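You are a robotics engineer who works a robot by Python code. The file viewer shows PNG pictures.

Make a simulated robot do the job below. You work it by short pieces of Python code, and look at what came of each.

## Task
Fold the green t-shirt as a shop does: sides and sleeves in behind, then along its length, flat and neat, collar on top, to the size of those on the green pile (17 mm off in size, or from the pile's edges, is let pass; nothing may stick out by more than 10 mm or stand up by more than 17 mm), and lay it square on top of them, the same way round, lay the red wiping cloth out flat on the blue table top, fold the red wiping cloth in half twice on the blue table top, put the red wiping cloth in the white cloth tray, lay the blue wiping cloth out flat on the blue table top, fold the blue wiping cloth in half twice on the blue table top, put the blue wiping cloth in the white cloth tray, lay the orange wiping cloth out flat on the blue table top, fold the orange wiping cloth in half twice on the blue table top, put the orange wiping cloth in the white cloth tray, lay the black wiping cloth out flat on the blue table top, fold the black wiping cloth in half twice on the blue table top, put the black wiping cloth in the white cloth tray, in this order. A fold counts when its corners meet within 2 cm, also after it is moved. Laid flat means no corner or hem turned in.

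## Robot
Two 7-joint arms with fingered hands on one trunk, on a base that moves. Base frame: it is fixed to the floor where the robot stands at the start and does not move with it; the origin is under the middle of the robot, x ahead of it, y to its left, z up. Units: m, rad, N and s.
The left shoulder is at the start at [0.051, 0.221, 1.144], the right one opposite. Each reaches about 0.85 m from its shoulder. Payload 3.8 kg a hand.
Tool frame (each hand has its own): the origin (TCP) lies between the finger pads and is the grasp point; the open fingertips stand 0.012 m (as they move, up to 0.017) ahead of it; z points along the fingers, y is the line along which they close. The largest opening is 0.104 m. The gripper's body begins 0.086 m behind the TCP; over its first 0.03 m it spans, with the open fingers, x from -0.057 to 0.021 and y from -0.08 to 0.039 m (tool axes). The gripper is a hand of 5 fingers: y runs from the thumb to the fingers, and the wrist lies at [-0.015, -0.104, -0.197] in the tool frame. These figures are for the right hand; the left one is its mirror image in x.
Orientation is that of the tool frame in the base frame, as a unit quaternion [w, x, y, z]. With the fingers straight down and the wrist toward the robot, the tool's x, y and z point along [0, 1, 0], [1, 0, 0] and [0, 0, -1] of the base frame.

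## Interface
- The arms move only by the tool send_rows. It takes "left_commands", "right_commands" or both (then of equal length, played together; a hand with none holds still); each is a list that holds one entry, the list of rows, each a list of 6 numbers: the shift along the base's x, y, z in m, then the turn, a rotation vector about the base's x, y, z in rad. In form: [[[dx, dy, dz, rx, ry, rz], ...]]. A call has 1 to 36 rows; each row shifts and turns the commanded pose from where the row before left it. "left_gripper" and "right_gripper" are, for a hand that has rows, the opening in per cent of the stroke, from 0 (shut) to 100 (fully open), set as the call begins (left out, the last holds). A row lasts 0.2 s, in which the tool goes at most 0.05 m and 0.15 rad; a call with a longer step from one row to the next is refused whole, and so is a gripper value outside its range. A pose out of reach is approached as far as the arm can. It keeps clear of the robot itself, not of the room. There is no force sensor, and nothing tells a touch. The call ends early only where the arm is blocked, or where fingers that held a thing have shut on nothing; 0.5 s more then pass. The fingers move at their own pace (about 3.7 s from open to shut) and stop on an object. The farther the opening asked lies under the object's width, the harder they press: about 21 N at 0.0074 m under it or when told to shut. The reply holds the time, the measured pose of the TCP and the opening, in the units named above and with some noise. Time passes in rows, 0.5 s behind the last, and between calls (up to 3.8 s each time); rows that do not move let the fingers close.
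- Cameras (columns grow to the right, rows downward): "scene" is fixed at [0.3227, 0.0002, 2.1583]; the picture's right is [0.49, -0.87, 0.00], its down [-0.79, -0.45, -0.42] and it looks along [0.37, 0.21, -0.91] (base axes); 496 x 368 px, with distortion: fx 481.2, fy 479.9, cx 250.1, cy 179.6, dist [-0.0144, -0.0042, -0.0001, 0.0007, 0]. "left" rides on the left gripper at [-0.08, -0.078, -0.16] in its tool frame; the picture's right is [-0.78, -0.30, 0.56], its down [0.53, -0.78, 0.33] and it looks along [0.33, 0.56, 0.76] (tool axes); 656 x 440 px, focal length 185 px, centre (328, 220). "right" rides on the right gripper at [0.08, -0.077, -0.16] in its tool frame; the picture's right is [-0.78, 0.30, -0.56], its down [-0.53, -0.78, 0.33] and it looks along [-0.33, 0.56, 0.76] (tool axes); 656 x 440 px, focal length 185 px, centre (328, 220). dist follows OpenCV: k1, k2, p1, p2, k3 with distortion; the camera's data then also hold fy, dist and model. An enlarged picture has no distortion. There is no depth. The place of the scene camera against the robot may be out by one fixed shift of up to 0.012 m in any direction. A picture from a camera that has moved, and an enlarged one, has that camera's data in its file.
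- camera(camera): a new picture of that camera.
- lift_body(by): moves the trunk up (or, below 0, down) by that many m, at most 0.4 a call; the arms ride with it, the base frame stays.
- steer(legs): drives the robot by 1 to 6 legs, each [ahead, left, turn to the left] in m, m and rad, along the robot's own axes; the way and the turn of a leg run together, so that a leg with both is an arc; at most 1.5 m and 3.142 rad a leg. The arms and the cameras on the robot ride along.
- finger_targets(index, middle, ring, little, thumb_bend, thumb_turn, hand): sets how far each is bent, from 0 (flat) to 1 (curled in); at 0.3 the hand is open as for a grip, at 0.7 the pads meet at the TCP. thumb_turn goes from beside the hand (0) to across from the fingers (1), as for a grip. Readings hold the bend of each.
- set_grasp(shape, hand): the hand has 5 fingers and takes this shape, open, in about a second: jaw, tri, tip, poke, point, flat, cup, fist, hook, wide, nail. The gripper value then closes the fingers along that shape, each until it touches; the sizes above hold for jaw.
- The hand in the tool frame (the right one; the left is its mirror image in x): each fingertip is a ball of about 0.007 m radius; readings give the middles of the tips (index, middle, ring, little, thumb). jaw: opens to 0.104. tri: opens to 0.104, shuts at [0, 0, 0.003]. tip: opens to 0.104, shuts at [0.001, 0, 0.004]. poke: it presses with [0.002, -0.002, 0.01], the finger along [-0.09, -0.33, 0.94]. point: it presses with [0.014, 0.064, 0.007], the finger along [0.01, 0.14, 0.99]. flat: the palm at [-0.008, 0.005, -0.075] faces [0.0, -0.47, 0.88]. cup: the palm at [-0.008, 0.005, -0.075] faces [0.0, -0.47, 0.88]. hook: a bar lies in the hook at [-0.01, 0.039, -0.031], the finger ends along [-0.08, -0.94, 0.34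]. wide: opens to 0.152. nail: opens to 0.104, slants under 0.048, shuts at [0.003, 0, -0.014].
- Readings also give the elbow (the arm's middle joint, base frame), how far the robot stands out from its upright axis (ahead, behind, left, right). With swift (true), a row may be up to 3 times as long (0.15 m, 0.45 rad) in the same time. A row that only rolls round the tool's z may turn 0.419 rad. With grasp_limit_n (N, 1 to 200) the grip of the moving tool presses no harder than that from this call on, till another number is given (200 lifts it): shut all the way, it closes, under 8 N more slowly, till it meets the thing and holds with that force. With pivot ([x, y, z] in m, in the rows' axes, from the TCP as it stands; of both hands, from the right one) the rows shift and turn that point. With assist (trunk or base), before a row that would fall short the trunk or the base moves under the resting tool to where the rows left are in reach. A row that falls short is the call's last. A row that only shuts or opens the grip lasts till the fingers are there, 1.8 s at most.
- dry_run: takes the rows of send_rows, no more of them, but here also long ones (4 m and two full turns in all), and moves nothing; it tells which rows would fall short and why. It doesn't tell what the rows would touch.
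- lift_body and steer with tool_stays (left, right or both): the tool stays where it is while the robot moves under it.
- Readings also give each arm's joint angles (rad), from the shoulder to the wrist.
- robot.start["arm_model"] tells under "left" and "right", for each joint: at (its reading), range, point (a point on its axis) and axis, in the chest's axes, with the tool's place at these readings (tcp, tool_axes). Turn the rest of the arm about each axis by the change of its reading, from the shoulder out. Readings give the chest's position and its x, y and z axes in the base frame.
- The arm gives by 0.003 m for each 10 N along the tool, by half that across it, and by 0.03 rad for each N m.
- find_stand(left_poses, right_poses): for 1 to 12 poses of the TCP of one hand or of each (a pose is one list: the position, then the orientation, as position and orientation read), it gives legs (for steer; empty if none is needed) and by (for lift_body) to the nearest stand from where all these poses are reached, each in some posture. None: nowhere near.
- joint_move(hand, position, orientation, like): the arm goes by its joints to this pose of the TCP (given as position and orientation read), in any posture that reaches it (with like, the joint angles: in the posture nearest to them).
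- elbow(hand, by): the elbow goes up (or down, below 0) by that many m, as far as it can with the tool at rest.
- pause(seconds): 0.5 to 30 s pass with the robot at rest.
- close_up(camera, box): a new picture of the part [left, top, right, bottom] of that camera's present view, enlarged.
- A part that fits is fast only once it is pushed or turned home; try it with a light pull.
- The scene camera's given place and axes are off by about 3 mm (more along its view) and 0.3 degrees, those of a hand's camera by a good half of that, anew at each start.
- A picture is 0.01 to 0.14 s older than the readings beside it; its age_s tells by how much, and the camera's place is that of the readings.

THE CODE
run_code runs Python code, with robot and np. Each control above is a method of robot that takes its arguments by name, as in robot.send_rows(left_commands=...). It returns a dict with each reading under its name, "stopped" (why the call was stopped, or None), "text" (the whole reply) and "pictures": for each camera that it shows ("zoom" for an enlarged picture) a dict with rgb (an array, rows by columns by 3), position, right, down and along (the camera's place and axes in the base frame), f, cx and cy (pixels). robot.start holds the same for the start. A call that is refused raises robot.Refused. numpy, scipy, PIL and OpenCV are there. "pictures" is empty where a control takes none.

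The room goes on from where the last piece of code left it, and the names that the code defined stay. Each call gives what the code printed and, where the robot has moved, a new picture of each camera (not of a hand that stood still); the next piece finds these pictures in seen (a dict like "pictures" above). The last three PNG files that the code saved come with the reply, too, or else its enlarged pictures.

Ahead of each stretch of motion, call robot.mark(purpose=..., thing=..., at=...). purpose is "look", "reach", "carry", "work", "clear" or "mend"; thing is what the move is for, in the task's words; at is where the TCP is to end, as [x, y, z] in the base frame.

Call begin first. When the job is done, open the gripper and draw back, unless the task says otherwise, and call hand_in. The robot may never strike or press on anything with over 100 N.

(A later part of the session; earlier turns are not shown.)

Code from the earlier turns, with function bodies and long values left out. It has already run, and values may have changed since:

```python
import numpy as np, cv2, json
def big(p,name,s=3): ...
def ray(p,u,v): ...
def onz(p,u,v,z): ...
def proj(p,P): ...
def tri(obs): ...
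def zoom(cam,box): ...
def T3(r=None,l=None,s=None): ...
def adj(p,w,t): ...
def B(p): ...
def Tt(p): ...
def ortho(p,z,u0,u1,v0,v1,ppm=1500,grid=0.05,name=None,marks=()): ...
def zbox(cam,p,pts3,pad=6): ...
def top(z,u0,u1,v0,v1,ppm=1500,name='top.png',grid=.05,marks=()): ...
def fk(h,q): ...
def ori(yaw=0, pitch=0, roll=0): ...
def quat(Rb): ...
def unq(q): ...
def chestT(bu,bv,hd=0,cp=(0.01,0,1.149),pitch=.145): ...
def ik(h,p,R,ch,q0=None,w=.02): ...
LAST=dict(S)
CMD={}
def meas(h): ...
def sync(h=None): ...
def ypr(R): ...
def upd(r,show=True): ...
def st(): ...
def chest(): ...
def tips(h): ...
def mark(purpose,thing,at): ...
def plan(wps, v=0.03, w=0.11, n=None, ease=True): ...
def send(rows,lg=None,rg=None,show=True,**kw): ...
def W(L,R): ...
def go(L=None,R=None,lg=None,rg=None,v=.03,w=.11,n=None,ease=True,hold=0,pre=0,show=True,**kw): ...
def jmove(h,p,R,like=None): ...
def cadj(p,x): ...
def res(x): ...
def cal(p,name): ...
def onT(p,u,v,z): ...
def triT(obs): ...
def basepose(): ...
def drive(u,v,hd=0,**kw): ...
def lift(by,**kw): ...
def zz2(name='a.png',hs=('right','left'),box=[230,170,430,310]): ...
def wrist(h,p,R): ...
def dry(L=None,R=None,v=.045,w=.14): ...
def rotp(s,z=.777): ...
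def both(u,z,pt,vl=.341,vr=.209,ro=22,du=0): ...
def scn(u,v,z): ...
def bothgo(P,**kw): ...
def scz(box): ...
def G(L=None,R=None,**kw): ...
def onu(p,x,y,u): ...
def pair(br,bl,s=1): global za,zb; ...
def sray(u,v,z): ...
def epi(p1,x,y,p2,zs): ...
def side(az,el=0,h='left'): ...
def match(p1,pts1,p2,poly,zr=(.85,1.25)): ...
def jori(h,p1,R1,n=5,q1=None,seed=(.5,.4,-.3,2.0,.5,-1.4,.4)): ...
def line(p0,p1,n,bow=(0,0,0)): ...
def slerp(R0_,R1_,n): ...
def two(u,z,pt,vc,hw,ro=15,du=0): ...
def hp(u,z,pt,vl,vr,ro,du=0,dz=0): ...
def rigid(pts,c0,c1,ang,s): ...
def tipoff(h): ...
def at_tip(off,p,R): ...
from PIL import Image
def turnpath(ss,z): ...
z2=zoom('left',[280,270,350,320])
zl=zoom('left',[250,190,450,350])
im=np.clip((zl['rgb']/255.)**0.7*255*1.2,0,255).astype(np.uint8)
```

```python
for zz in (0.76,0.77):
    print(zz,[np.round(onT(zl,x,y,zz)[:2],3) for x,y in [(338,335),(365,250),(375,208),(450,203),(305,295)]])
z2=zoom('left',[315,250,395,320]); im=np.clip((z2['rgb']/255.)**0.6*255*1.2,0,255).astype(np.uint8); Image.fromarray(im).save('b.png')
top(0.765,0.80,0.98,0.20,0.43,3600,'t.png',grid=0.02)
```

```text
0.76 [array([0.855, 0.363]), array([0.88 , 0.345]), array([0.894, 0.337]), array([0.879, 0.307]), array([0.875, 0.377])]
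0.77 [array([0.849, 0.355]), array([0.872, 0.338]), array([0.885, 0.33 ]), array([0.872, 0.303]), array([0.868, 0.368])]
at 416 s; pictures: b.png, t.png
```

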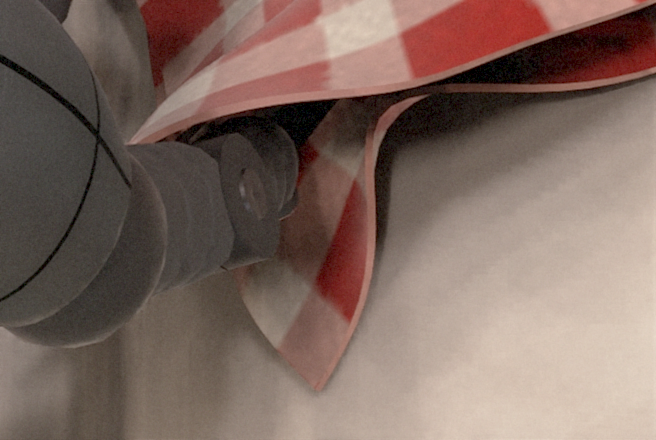

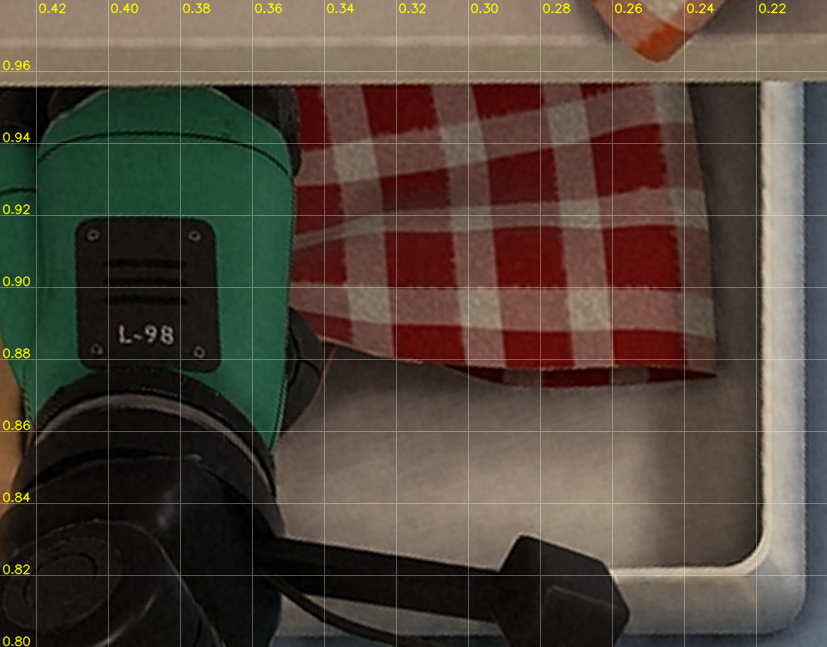

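```python
G(L=[((0.882,0.355,0.791),ori(0,12,9)),((0.864,0.355,0.792),ori(0,4,8)),((0.863,0.345,0.82),ori(0,8,6)),((0.865,0.325,0.865),ori(0,22,3))],v=0.015,w=0.07)
zl=zoom('left',[290,200,470,370]); im=np.clip((zl['rgb']/255.)**0.7*255*1.2,0,255).astype(np.uint8); Image.fromarray(im).save('b.png')
ortho(zl,0.764,0.82,1.03,0.20,0.41,3600,0.02,'t.png')
```

```text
dry ok
l [0.865 0.323 0.866] [ 0.1 22.   2.9] err [-0.1 -1.8  0.6] w 0.0291 elb [0.422 0.5   1.082] q [ 1.77  0.98 -1.78  1.64  0.55 -0.73  1.22]
r [ 0.718 -0.191  0.866] [ 5. 36.  0.] err [-0.4 -0.8  0. ] w 0.0535 elb [ 0.28  -0.445  1.001] q [ 0.42  1.29 -0.56  2.28 -0.08 -0.76  1.36]
at 419 s; pictures: scene, left, b.png, t.png
```

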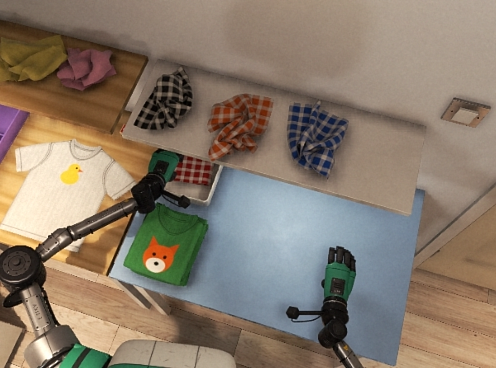

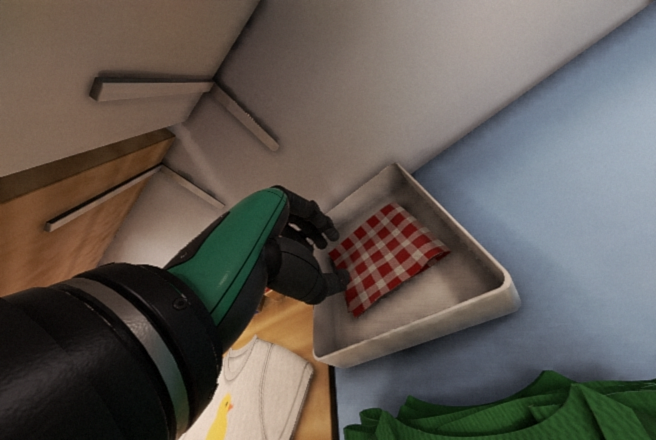

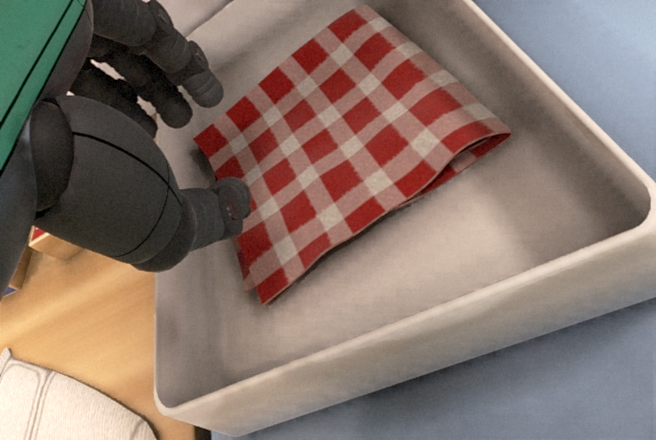

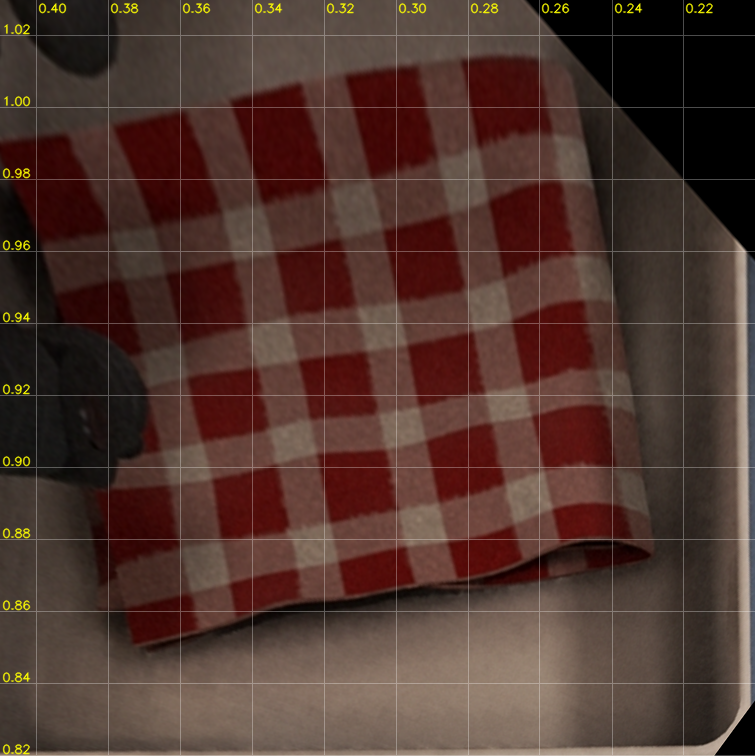

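```python
z2=zoom('left',[335,290,385,325]); im=np.clip((z2['rgb']/255.)**0.6*255*1.2,0,255).astype(np.uint8); Image.fromarray(im).save('b.png')
ortho(z2,0.762,0.835,0.885,0.34,0.40,12000,0.01,'t.png')
im=np.array(Image.open('t.png').convert('RGB')); Image.fromarray(np.clip((im/255.)**0.6*255*1.2,0,255).astype(np.uint8)).save('t.png')
```

```text
at 419 s; pictures: b.png, t.png
```

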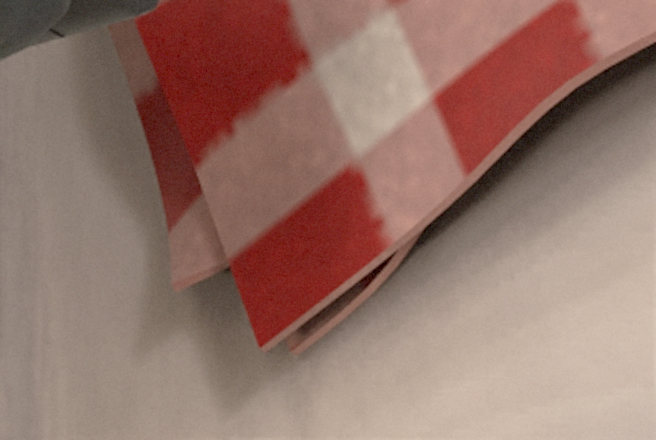

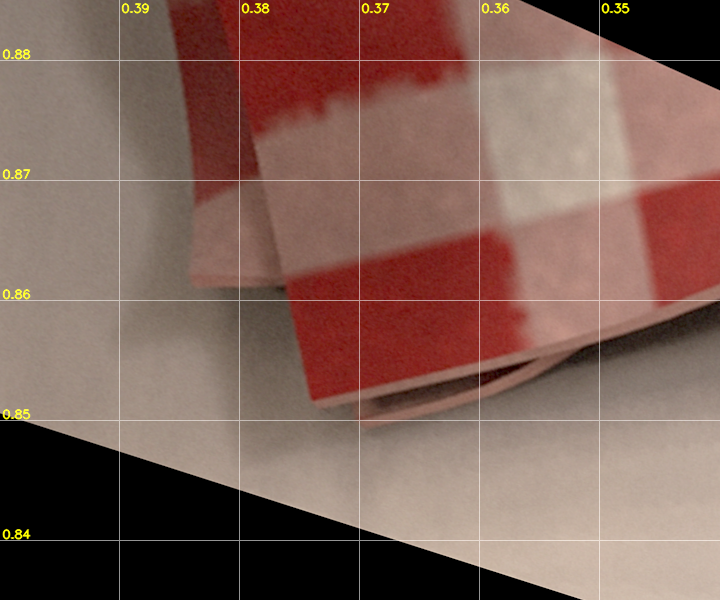

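```python
top(1.10,0.80,1.08,-0.19,0.09,3400,'t.png',grid=0.02)
zb=scz([275,95,365,185]); Image.fromarray(zb['rgb']).resize((int(zb['rgb'].shape[1]*2),int(zb['rgb'].shape[0]*2)),Image.LANCZOS).save('b.png'); print(zb['rgb'].shape)
```

```text
(369, 496, 3)
at 419 s; pictures: t.png, b.png
```

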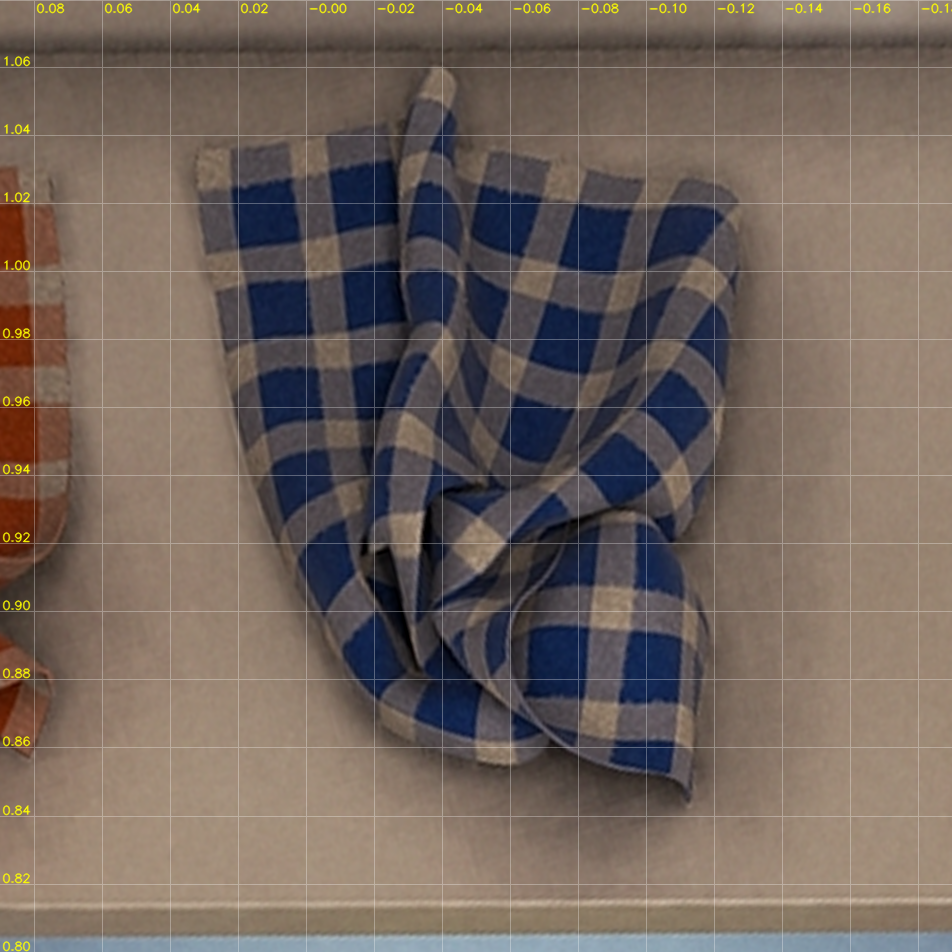

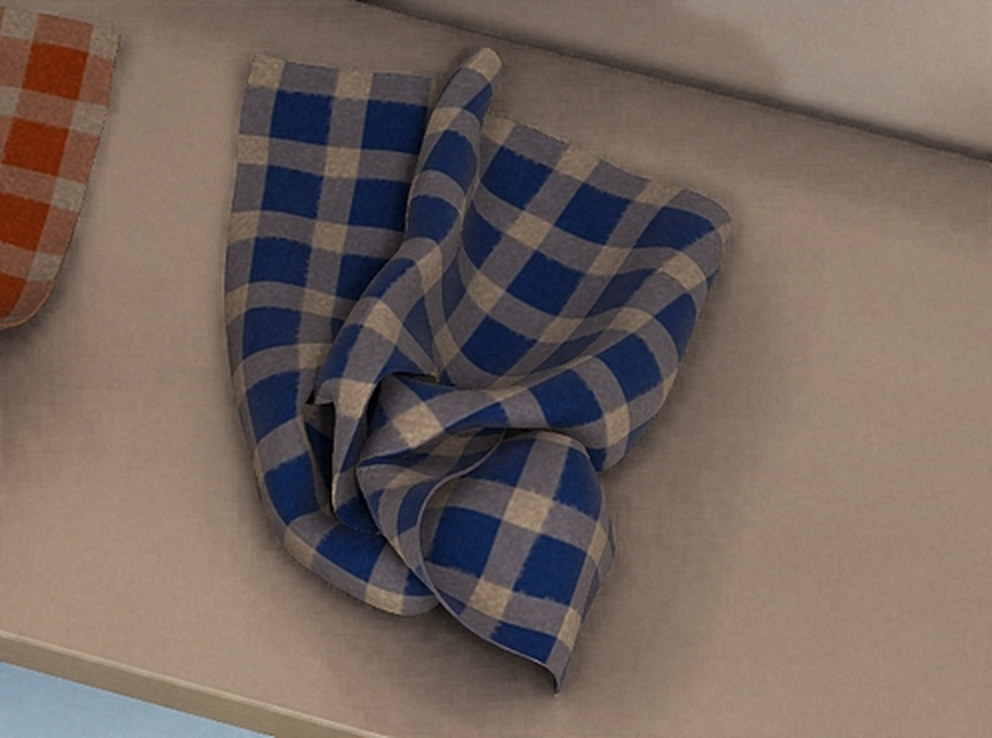

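```python
mark('clear','red wiping cloth',(0.72,0.28,0.91))
G(L=[((0.82,0.31,0.895),ori(0,32,0)),((0.72,0.28,0.91),ori(-10,42,-4))],v=0.035,show=False)
top(0.765,0.80,0.98,0.20,0.43,3600,'t.png',grid=0.02)
mark('reach','blue wiping cloth',(0.80,-0.10,1.11))
drive(0.10,-0.135,0)
lift(0.11)
print(Tt(LAST['chest position']))
```

```text
dry ok
l [0.65  0.09  0.911] [-10.3  42.   -3.7] err [0. 0. 0.] w 0.0291 elb [0.219 0.373 1.073] q [ 1.56  1.49 -1.7   2.3  -0.27 -0.61  1.77]
r [ 0.65  -0.379  0.866] [ 5. 36.  0.] err [0. 0. 0.] w 0.0535 elb [ 0.213 -0.635  1.001] q [ 0.42  1.29 -0.56  2.28 -0.08 -0.77  1.36]
base [ 0.096 -0.137 -0.001] [0.59, 0.38, 0.58, 0.57]
l [0.651 0.09  1.02 ] [-10.1  41.8  -3.9] err [0. 0. 0.] w 0.0291 elb [0.199 0.362 1.144] q [ 0.7   1.33 -0.91  2.16 -0.14 -0.55  1.53]
r [ 0.65  -0.379  0.974] [ 5.  36.1  0.1] err [0. 0. 0.] w 0.0535 elb [ 0.173 -0.583  1.024] q [ 0.15  0.9  -0.29  2.14  0.08 -0.72  0.85]
[ 0.093 -0.137  1.211] [ 0.997  0.001 -0.081] [-0.283, 0.174]
[ 0.093 -0.137  1.211]
at 425 s; pictures: scene, right, left, t.png
```

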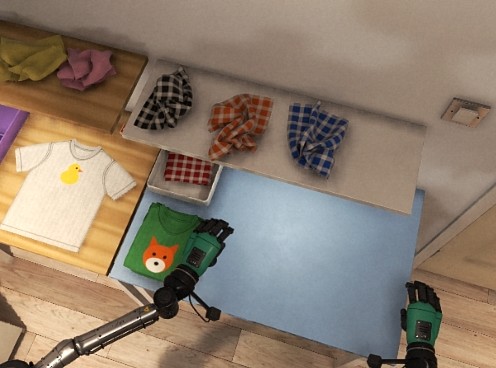

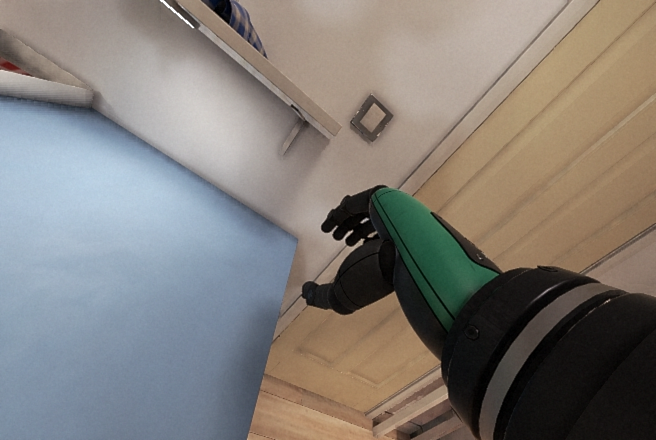

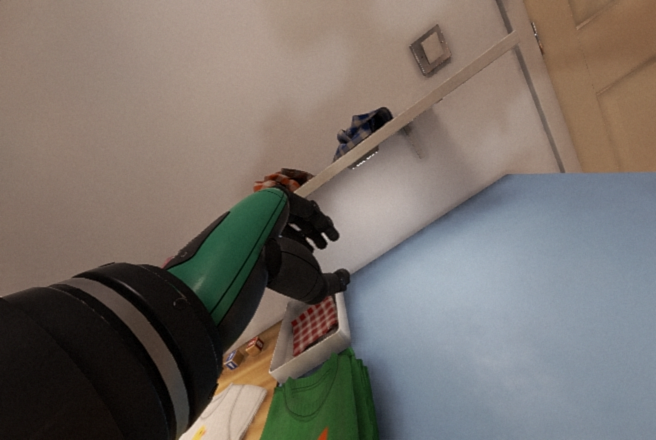

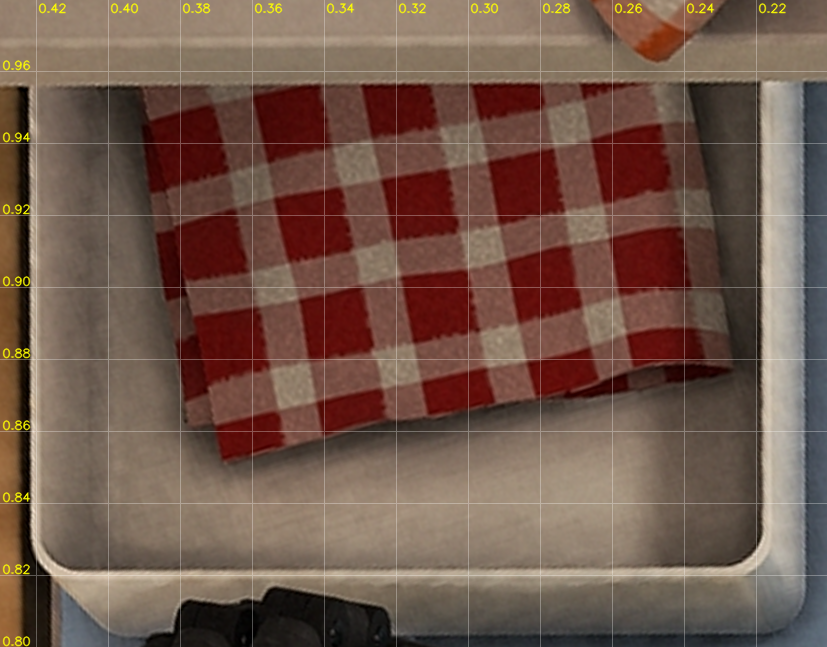

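```python
zs=scz([295,135,355,185])
Rp=[((0.68,-0.29,1.04),ori(4,48)),((0.73,-0.16,1.11),ori(2,62)),((0.765,-0.108,1.125),ori(0,68))]
G(R=Rp,rg=45,v=0.035)
zr=zoom('right',[220,130,400,270]); Image.fromarray(zr['rgb']).save('a.png')
zl=zoom('left',[320,85,420,165]); Image.fromarray(zl['rgb']).save('b.png')
Image.fromarray(zs['rgb']).save('t.png')
```

```text
dry ok
l [0.65  0.09  1.021] [-10.   41.9  -3.8] err [-0.8 -0.3  1.2] w 0.0291 elb [0.199 0.363 1.144] q [ 0.7   1.33 -0.91  2.17 -0.14 -0.55  1.53]
r [ 0.765 -0.108  1.127] [ 0.5 67.7 -0.7] err [-0.4  0.1  2.3] w 0.0462 elb [ 0.348 -0.37   1.009] q [ 0.84  0.12 -0.88  1.56 -0.94 -0.92  1.3 ]
at 428 s; pictures: scene, right, a.png, b.png, t.png
```

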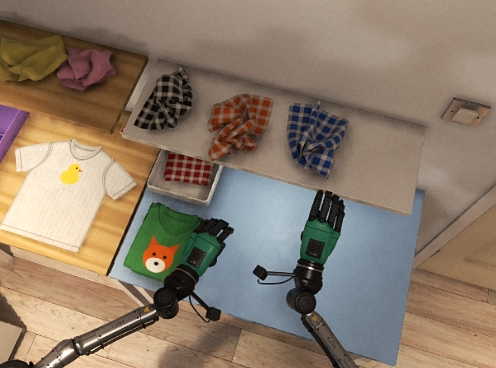

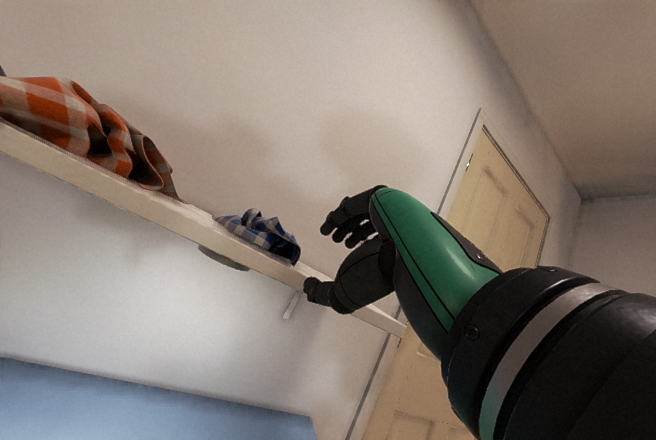

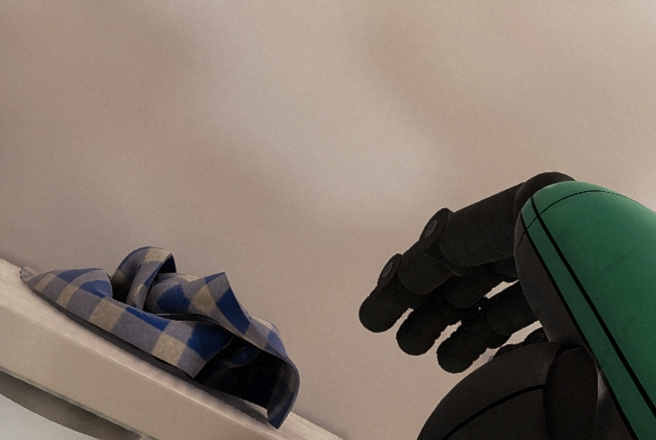

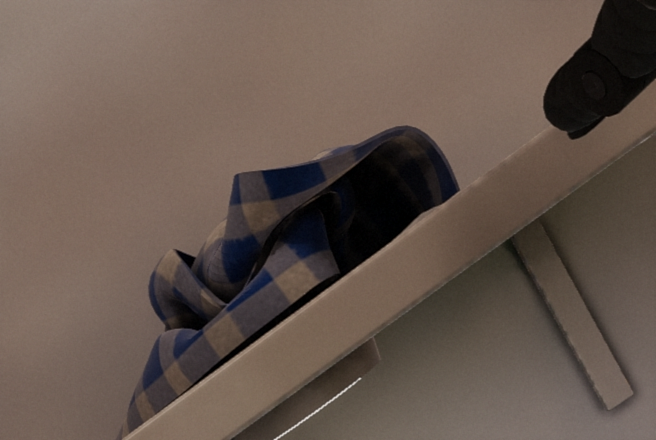

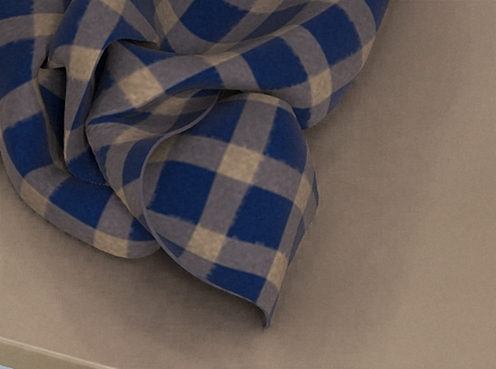

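```python
zr=zoom('right',[260,215,320,275]); im=np.clip((zr['rgb']/255.)**0.7*255*1.2,0,255).astype(np.uint8); Image.fromarray(im).save('a.png')
zr0=zoom('right',[220,130,400,270])
print(triT([(zs,266,331),(zr0,276,429)]))
def epi(p1,x,y,p2,zs_):
    out=[]
    for z_ in zs_:
        P=B(onT(p1,x,y,z_)); d=P-np.array(p2['position']); a=d@np.array(p2['along'])
        out.append((round(z_,3),np.round(onT(p1,x,y,z_)[:2],3).tolist(),int(p2['cx']+p2['f']*(d@np.array(p2['right']))/a),int(p2['cy']+p2['f']*(d@np.array(p2['down']))/a)))
    return out
for pt in [(266,331),(258,304),(205,278),(160,245),(143,190)]:
    print(pt,epi(zs,*pt,zr,[1.10,1.11,1.12,1.13,1.14]))
```

```text
(array([ 0.845, -0.113,  1.097]), [array([-0.3, -0.2]), array([0.2, 0.1])])
(266, 331) [(1.1, [0.843, -0.113], 364, 363), (1.11, [0.838, -0.113], 397, 320), (1.12, [0.833, -0.112], 430, 277), (1.13, [0.828, -0.112], 464, 232), (1.14, [0.823, -0.112], 498, 186)]
(258, 304) [(1.1, [0.852, -0.108], 333, 343), (1.11, [0.847, -0.108], 365, 301), (1.12, [0.842, -0.108], 397, 258), (1.13, [0.837, -0.107], 430, 214), (1.14, [0.832, -0.107], 464, 170)]
(205, 278) [(1.1, [0.856, -0.089], 246, 293), (1.11, [0.851, -0.089], 278, 251), (1.12, [0.846, -0.089], 310, 208), (1.13, [0.841, -0.089], 344, 164), (1.14, [0.835, -0.089], 378, 119)]
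(160, 245) [(1.1, [0.863, -0.072], 163, 245), (1.11, [0.858, -0.072], 195, 202), (1.12, [0.853, -0.072], 227, 159), (1.13, [0.848, -0.072], 261, 116), (1.14, [0.843, -0.072], 295, 71)]
(143, 190) [(1.1, [0.881, -0.062], 108, 208), (1.11, [0.876, -0.062], 139, 168), (1.12, [0.871, -0.062], 170, 127), (1.13, [0.866, -0.062], 201, 85), (1.14, [0.86, -0.062], 234, 43)]
at 428 s; pictures: a.png
```

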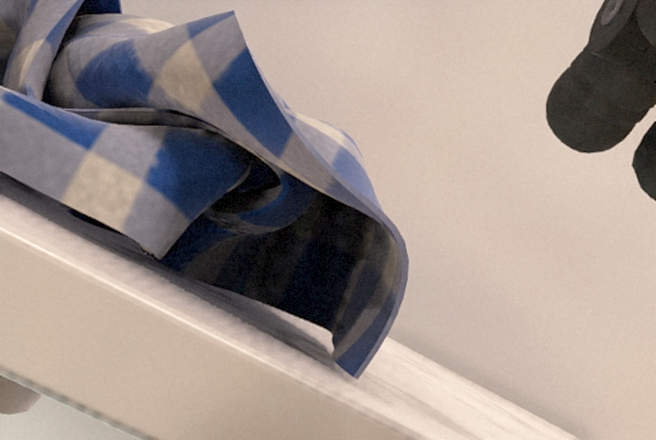

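```python
Rb=ori(0,58,0)
thm=np.array([0,-0.0275,0.003])
mark('reach','blue wiping cloth',at_tip(thm,(0.858,-0.101,1.108),Rb)[0])
G(R=[at_tip(thm,(0.80,-0.102,1.112),ori(0,61,0)),at_tip(thm,(0.832,-0.101,1.1075),Rb)],rg=38,v=0.02)
print(tips('right'))
zr=zoom('right',[270,220,370,310]); im=np.clip((zr['rgb']/255.)**0.7*255*1.2,0,255).astype(np.uint8); Image.fromarray(im).save('a.png')
top(1.115,0.79,0.92,-0.17,-0.03,5000,'t.png',grid=0.01,marks=[tuple(t[:2]) for t in tips('right')])
```

```text
dry ok
l [0.65  0.09  1.021] [-10.   41.9  -3.8] err [-0.7 -0.3  1. ] w 0.0291 elb [0.199 0.363 1.144] q [ 0.7   1.33 -0.91  2.17 -0.14 -0.55  1.53]
r [ 0.844 -0.101  1.135] [-0.  57.9 -0.1] err [-0.6  0.5  2.1] w 0.0395 elb [ 0.385 -0.327  1.062] q [ 1.06 -0.03 -0.79  1.18 -0.7  -0.81  1.17]
[[ 0.861 -0.094  1.155]
 [ 0.861 -0.112  1.156]
 [ 0.859 -0.129  1.157]
 [ 0.849 -0.143  1.165]
 [ 0.832 -0.1    1.109]]
at 429 s; pictures: scene, right, a.png, t.png
```

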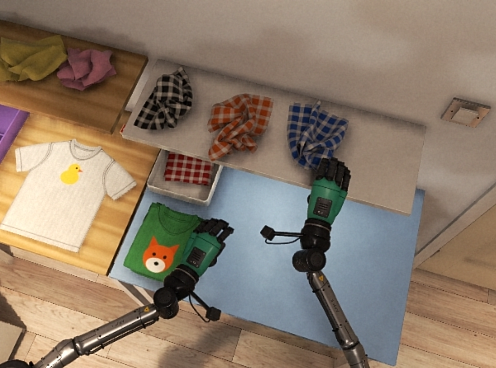

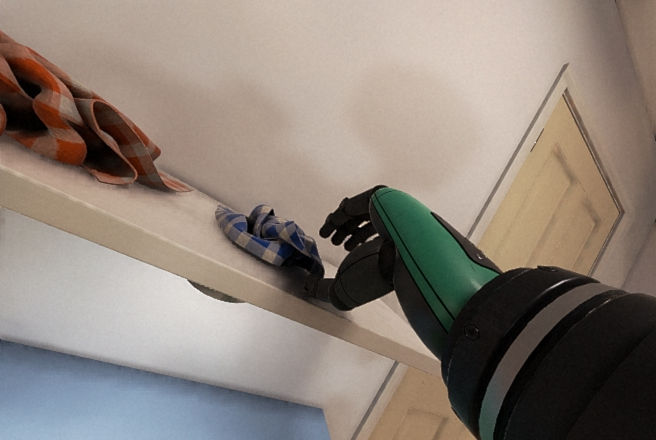

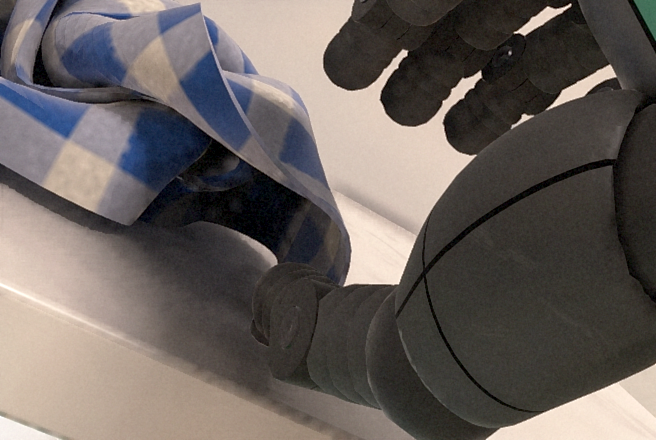

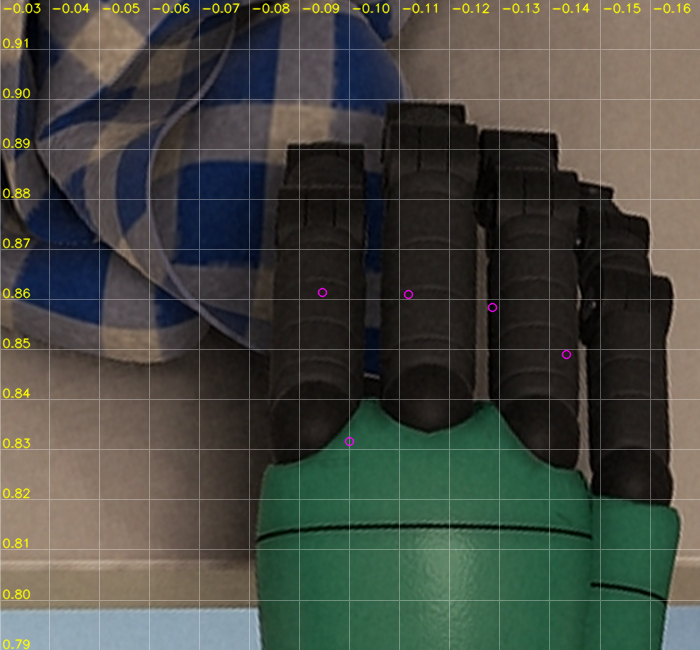

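```python
G(R=[at_tip(thm,(0.859,-0.0995,1.1065),Rb)],n=4,show=False)
zr0=zoom('right',[270,220,370,310])
go(R=[((0.8605,-0.100,1.1185),Rb)],rg=0,n=7,ease=False,hold=2)
print(tips('right'),LAST['right_bend'])
zr=zoom('right',[270,220,370,310]); im=np.hstack([zr0['rgb'],zr['rgb']]); im=np.clip((im/255.)**0.7*255*1.2,0,255).astype(np.uint8); Image.fromarray(im).save('a.png')
```

```text
dry ok
l [0.65  0.09  1.021] [-10.   41.9  -3.8] err [-0.7 -0.3  1. ] w 0.0291 elb [0.199 0.363 1.144] q [ 0.7   1.33 -0.91  2.17 -0.14 -0.55  1.53]
r [ 0.86  -0.1    1.121] [-0.1 57.9 -0. ] err [-0.8  0.1  2.4] w 0.0 elb [ 0.397 -0.334  1.085] q [ 1.15 -0.   -0.94  1.06 -0.67 -0.81  1.35]
[[ 0.866 -0.094  1.122]
 [ 0.865 -0.111  1.12 ]
 [ 0.859 -0.128  1.12 ]
 [ 0.849 -0.143  1.13 ]
 [ 0.861 -0.1    1.113]] [0.67, 0.71, 0.72, 0.72, 0.7, 1.0]
at 433 s; pictures: scene, right, a.png
```

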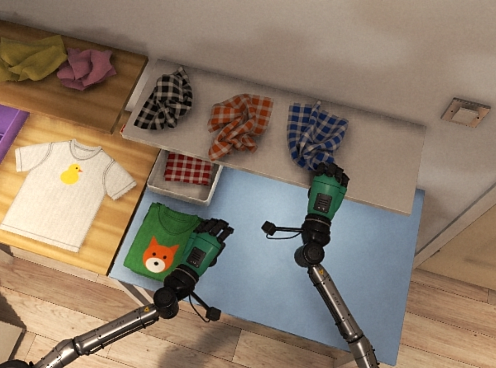

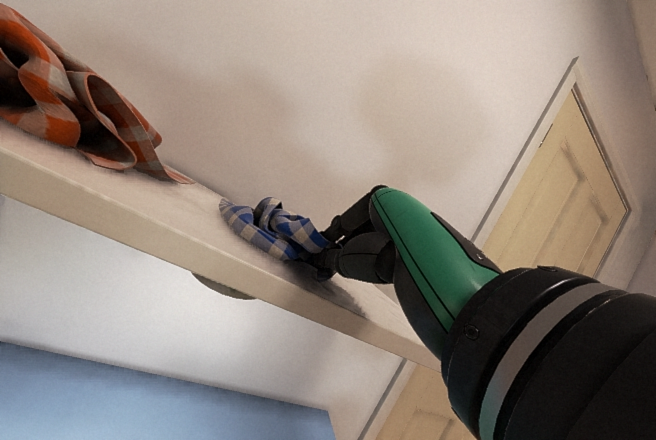

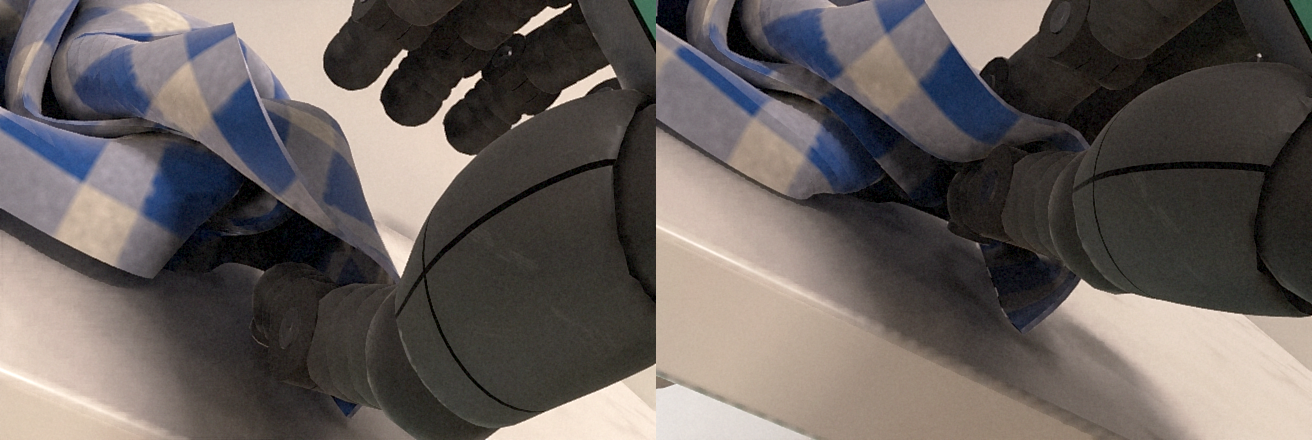

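```python
mark('carry','blue wiping cloth',(0.64,-0.13,1.26))
Rp=[((0.852,-0.10,1.165),ori(0,56,0)),((0.79,-0.11,1.25),ori(-8,46,2)),((0.70,-0.125,1.275),ori(-16,36,4)),((0.64,-0.13,1.26),ori(-20,32,5))]
Sl=side(-45,0,'left'); print(np.round(Sl,2))
Lp=jori('left',(0.565,0.03,1.05),Sl,4)
for p_,R_ in Lp: print(np.round(p_,3),ypr(R_))
print(dry(Lp,Rp))
```

```text
[[ 0.    0.71  0.71]
 [ 0.    0.71 -0.71]
 [-1.    0.    0.  ]]
Traceback (most recent call last):
  File "code147", line 5, in <module>
    for p_,R_ in Lp: print(np.round(p_,3),ypr(R_))
        ^^^^^
ValueError: too many values to unpack (expected 2)
at 433 s; pictures: none, as the robot has not moved
```

```python
print(type(Lp),len(Lp)); print(Lp[0]); print(Lp[-1])
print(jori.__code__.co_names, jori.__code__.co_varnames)
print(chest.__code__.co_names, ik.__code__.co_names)
```

```text
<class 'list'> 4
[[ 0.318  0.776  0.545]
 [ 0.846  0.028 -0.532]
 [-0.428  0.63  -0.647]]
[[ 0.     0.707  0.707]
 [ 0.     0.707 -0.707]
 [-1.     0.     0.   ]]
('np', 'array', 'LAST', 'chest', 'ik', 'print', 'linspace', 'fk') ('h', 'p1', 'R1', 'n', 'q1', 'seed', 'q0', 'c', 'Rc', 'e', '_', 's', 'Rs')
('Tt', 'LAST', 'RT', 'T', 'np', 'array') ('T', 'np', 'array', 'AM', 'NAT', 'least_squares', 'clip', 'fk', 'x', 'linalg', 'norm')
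at 433 s; pictures: none, as the robot has not moved
```

```python
Rs=Lp
pts=line(CMD['left'][0],(0.565,0.03,1.05),4); print(np.round(pts,3))
Lp=list(zip(pts,Rs))
G(L=Lp,R=Rp,lg=38,v=0.03,w=0.12)
zz2('a.png',('right','left'),[130,60,560,420])
```

```text
[[0.629 0.075 1.028]
 [0.608 0.06  1.035]
 [0.586 0.045 1.042]
 [0.565 0.03  1.05 ]]
dry ok
l [0.565 0.03  1.052] [ 45.3  -0.1 -89.9] err [-0.1  0.1  1.6] w 0.0389 elb [0.067 0.251 0.975] q [-0.31  0.62 -0.13  2.41 -0.5  -0.49  2.54]
r [ 0.639 -0.129  1.263] [-19.6  32.1   4.7] err [-1.3  0.7  3.1] w 0.0 elb [ 0.416 -0.325  1.141] q [ 1.35 -0.04 -0.79  1.75 -0.17 -2.01  0.9 ]
at 438 s; pictures: scene, right, left, a.png
```

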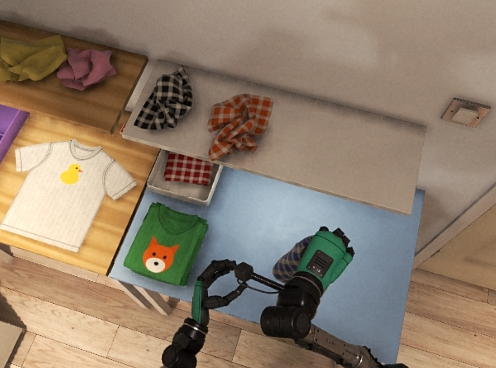

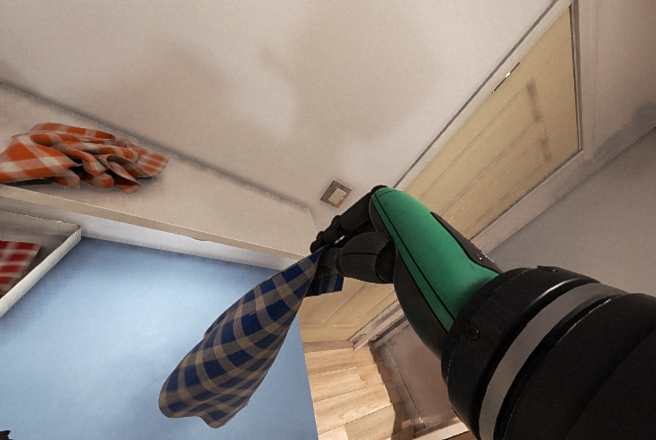

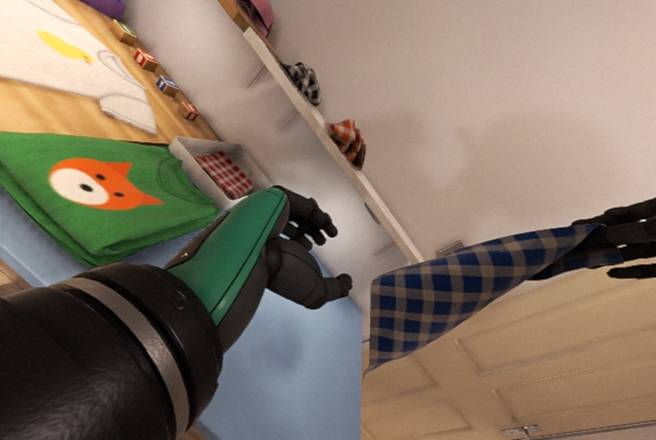

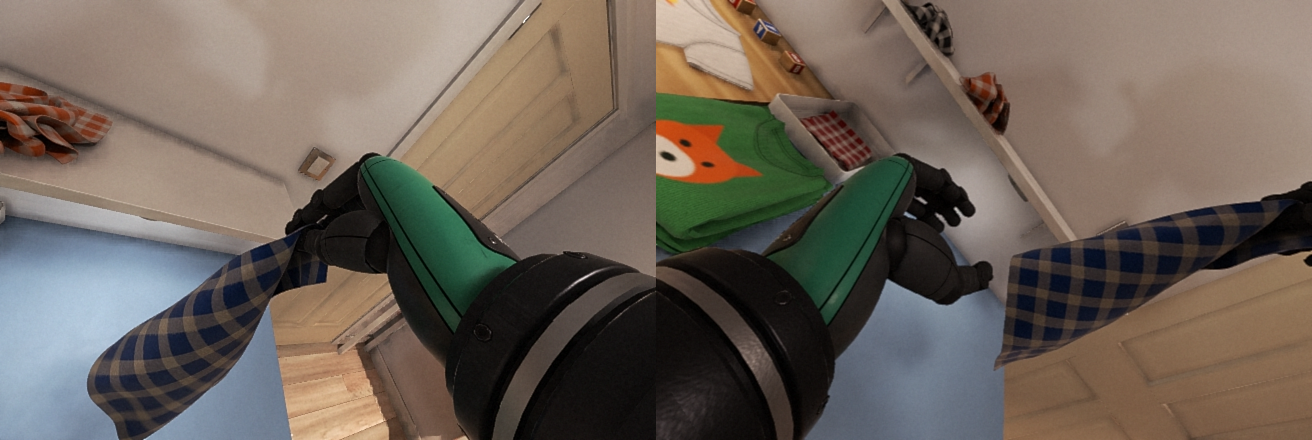

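```python
def bright(a,g=0.7,k=1.2): return np.clip((a/255.)**g*255*k,0,255).astype(np.uint8)
zl=zoom('left',[340,195,656,400]); zr=zoom('right',[130,225,370,440]); zs=scz([255,220,335,300])
Image.fromarray(bright(zl['rgb'])).resize((1312,880),Image.LANCZOS).save('b.png')
Image.fromarray(bright(zr['rgb'])).resize((1312,880),Image.LANCZOS).save('a.png')
Image.fromarray(bright(zs['rgb'])).resize((992,738),Image.LANCZOS).save('t.png')
```

```text
at 442 s; pictures: b.png, a.png, t.png
```

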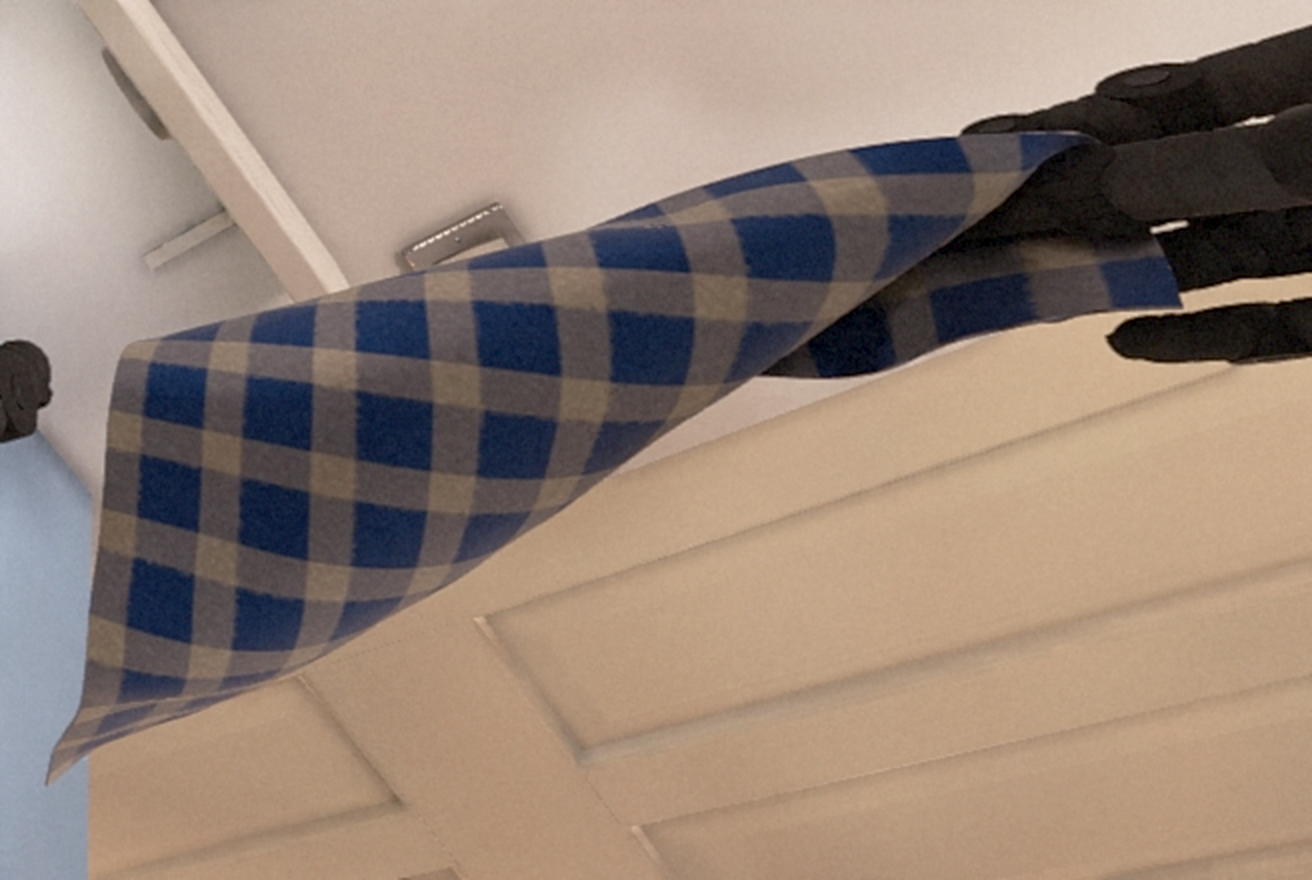

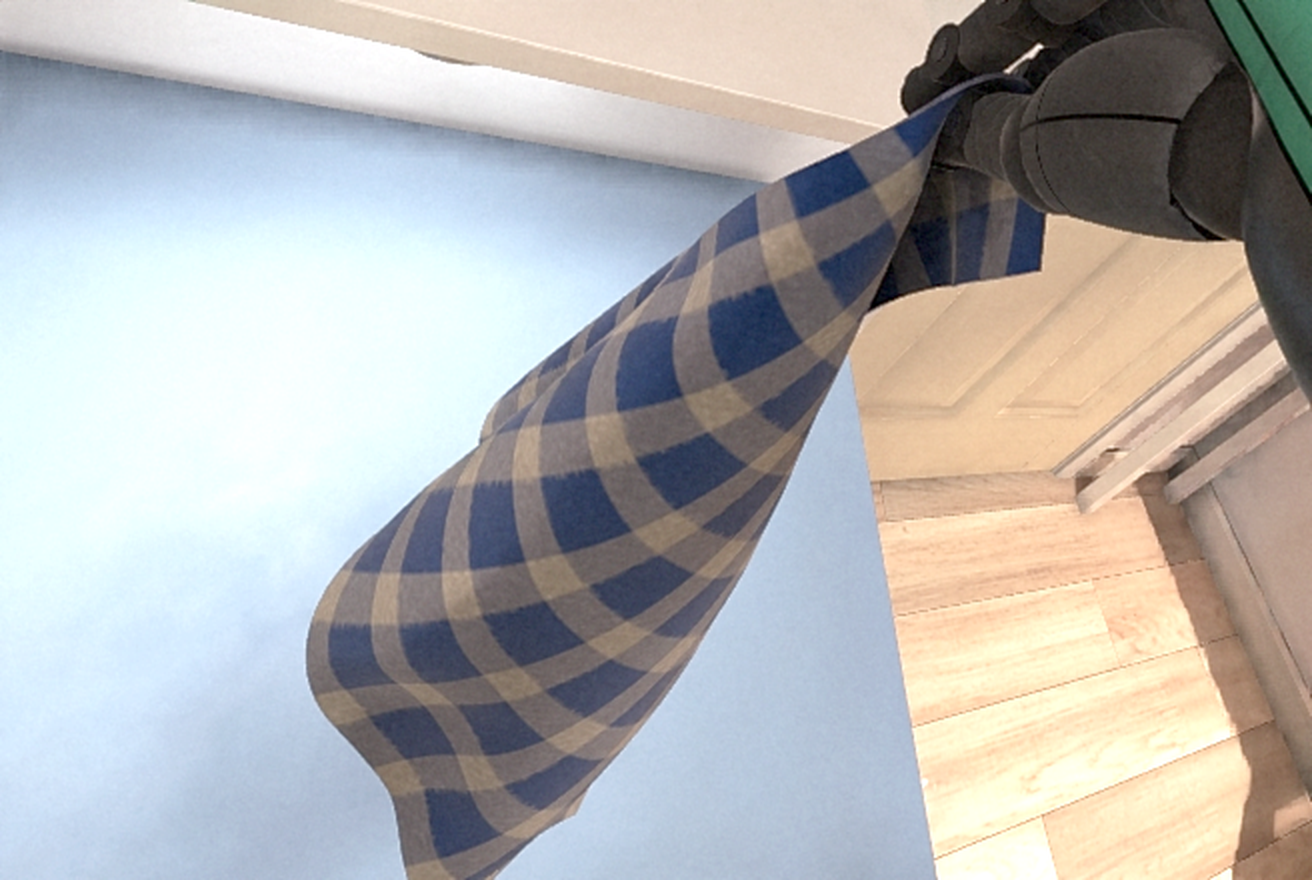

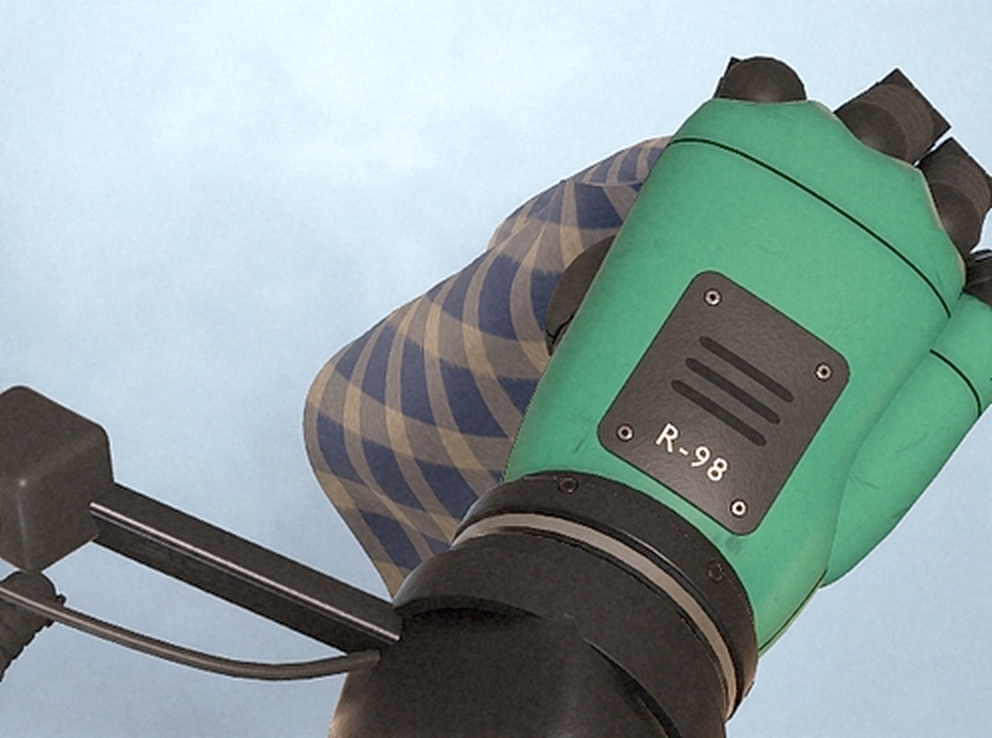

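```python
print('diag corner',epi(zr,205,440,zl,[0.9,0.93,0.96,1.0]))
print('Q?',triT([(zr,241,213),(zs,246,122)]))
print(epi(zr,241,213,zs,[0.95,1.0,1.05,1.1]))
print(epi(zr,241,213,zl,[0.95,1.0,1.05,1.1]))
print('bulge',triT([(zr,156,315),(zs,154,200),(zl,61,174)]))
print('hemA', epi(zr,380,95,zl,[1.16,1.18,1.2,1.22]))
print(np.round(Tt(zl['position']),3),np.round(Tt(zr['position']),3))
```

```text
diag corner [(0.9, [0.583, -0.117], -55, 370), (0.93, [0.579, -0.11], -30, 359), (0.96, [0.574, -0.104], -2, 346), (1.0, [0.569, -0.095], 41, 327)]
Q? (array([ 0.674, -0.082,  1.043]), [array([-0.8, -1.5]), array([0.8, 2.1])])
[(0.95, [0.718, -0.102], 286, 109), (1.0, [0.694, -0.091], 266, 118), (1.05, [0.669, -0.081], 244, 127), (1.1, [0.645, -0.07], 220, 138)]
[(0.95, [0.718, -0.102], 7, 204), (1.0, [0.694, -0.091], 42, 191), (1.05, [0.669, -0.081], 86, 174), (1.1, [0.645, -0.07], 144, 152)]
bulge (array([ 0.618, -0.046,  1.05 ]), [array([-5.1, -5.3]), array([-1.4, -0. ]), array([2.8, 6.6])])
hemA [(1.16, [0.698, -0.133], 243, 142), (1.18, [0.68, -0.122], 275, 129), (1.2, [0.662, -0.11], 312, 115), (1.22, [0.644, -0.098], 358, 97)]
[0.397 0.088 1.132] [ 0.516 -0.016  1.363]
at 442 s; pictures: none, as the robot has not moved
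```

```python
zr2=zoom('right',[180,360,300,440]); Image.fromarray(bright(zr2['rgb'])).save('a.png')
zl2=zoom('left',[345,300,465,390]); Image.fromarray(bright(zl2['rgb'])).save('b.png')
print([j['range'] for j in robot.start['arm_model']['right']['joints']] if 'joints' in robot.start['arm_model']['right'] else robot.start['arm_model']['right'])
print(epi(zr,288,407,zl,[0.9,0.95,1.0,1.05]))
print(epi(zl,24,391,zr,[0.88,0.9,0.92,0.94,0.96,0.98]))
```

```text
{'at': [2.8304, 0.47665, -1.35385, 1.48423, -1.15419, 2.00992, -1.98758], 'range': [[-1.15192, 2.96706], [-0.40143, 2.56563], [-2.56563, 2.56563], [0.03491, 2.51327], [-2.86234, 2.86234], [-2.00713, 2.00713], [-3.00197, 3.00197]], 'point': [[0.0398, -0.1522, 0.0002], [0.0398, -0.2212, 0.0002], [0.0636, -0.2614, 0.0743], [0.1172, -0.3295, 0.2618], [0.1207, -0.2587, 0.3446], [0.1109, -0.0748, 0.4704], [0.1501, -0.0746, 0.4318]], 'axis': [[0.0, -1.0, -0.0001], [0.952, 0.0, -0.3061], [0.2719, -0.4589, 0.8458], [-0.9599, -0.1913, 0.2048], [-0.044, 0.8247, 0.5638], [-0.6415, 0.4093, -0.6488], [0.7119, 0.0026, -0.7023]], 'slides': [False, False, False, False, False, False, False], 'tcp': [0.243, -0.059, 0.2906], 'tool_axes': [[0.0015, 1.0, 0.0053], [0.9893, -0.0022, 0.1459], [0.1459, 0.005, -0.9893]]}
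[(0.9, [0.589, -0.174], -7, 412), (0.95, [0.581, -0.157], 33, 393), (1.0, [0.573, -0.14], 82, 370), (1.05, [0.565, -0.123], 144, 341)]
[(0.88, [0.645, -0.236], 349, 319), (0.9, [0.625, -0.211], 333, 340), (0.92, [0.606, -0.185], 312, 366), (0.94, [0.586, -0.159], 287, 399), (0.96, [0.567, -0.134], 254, 442), (0.98, [0.547, -0.108], 211, 499)]
at 444 s; pictures: a.png, b.png
```

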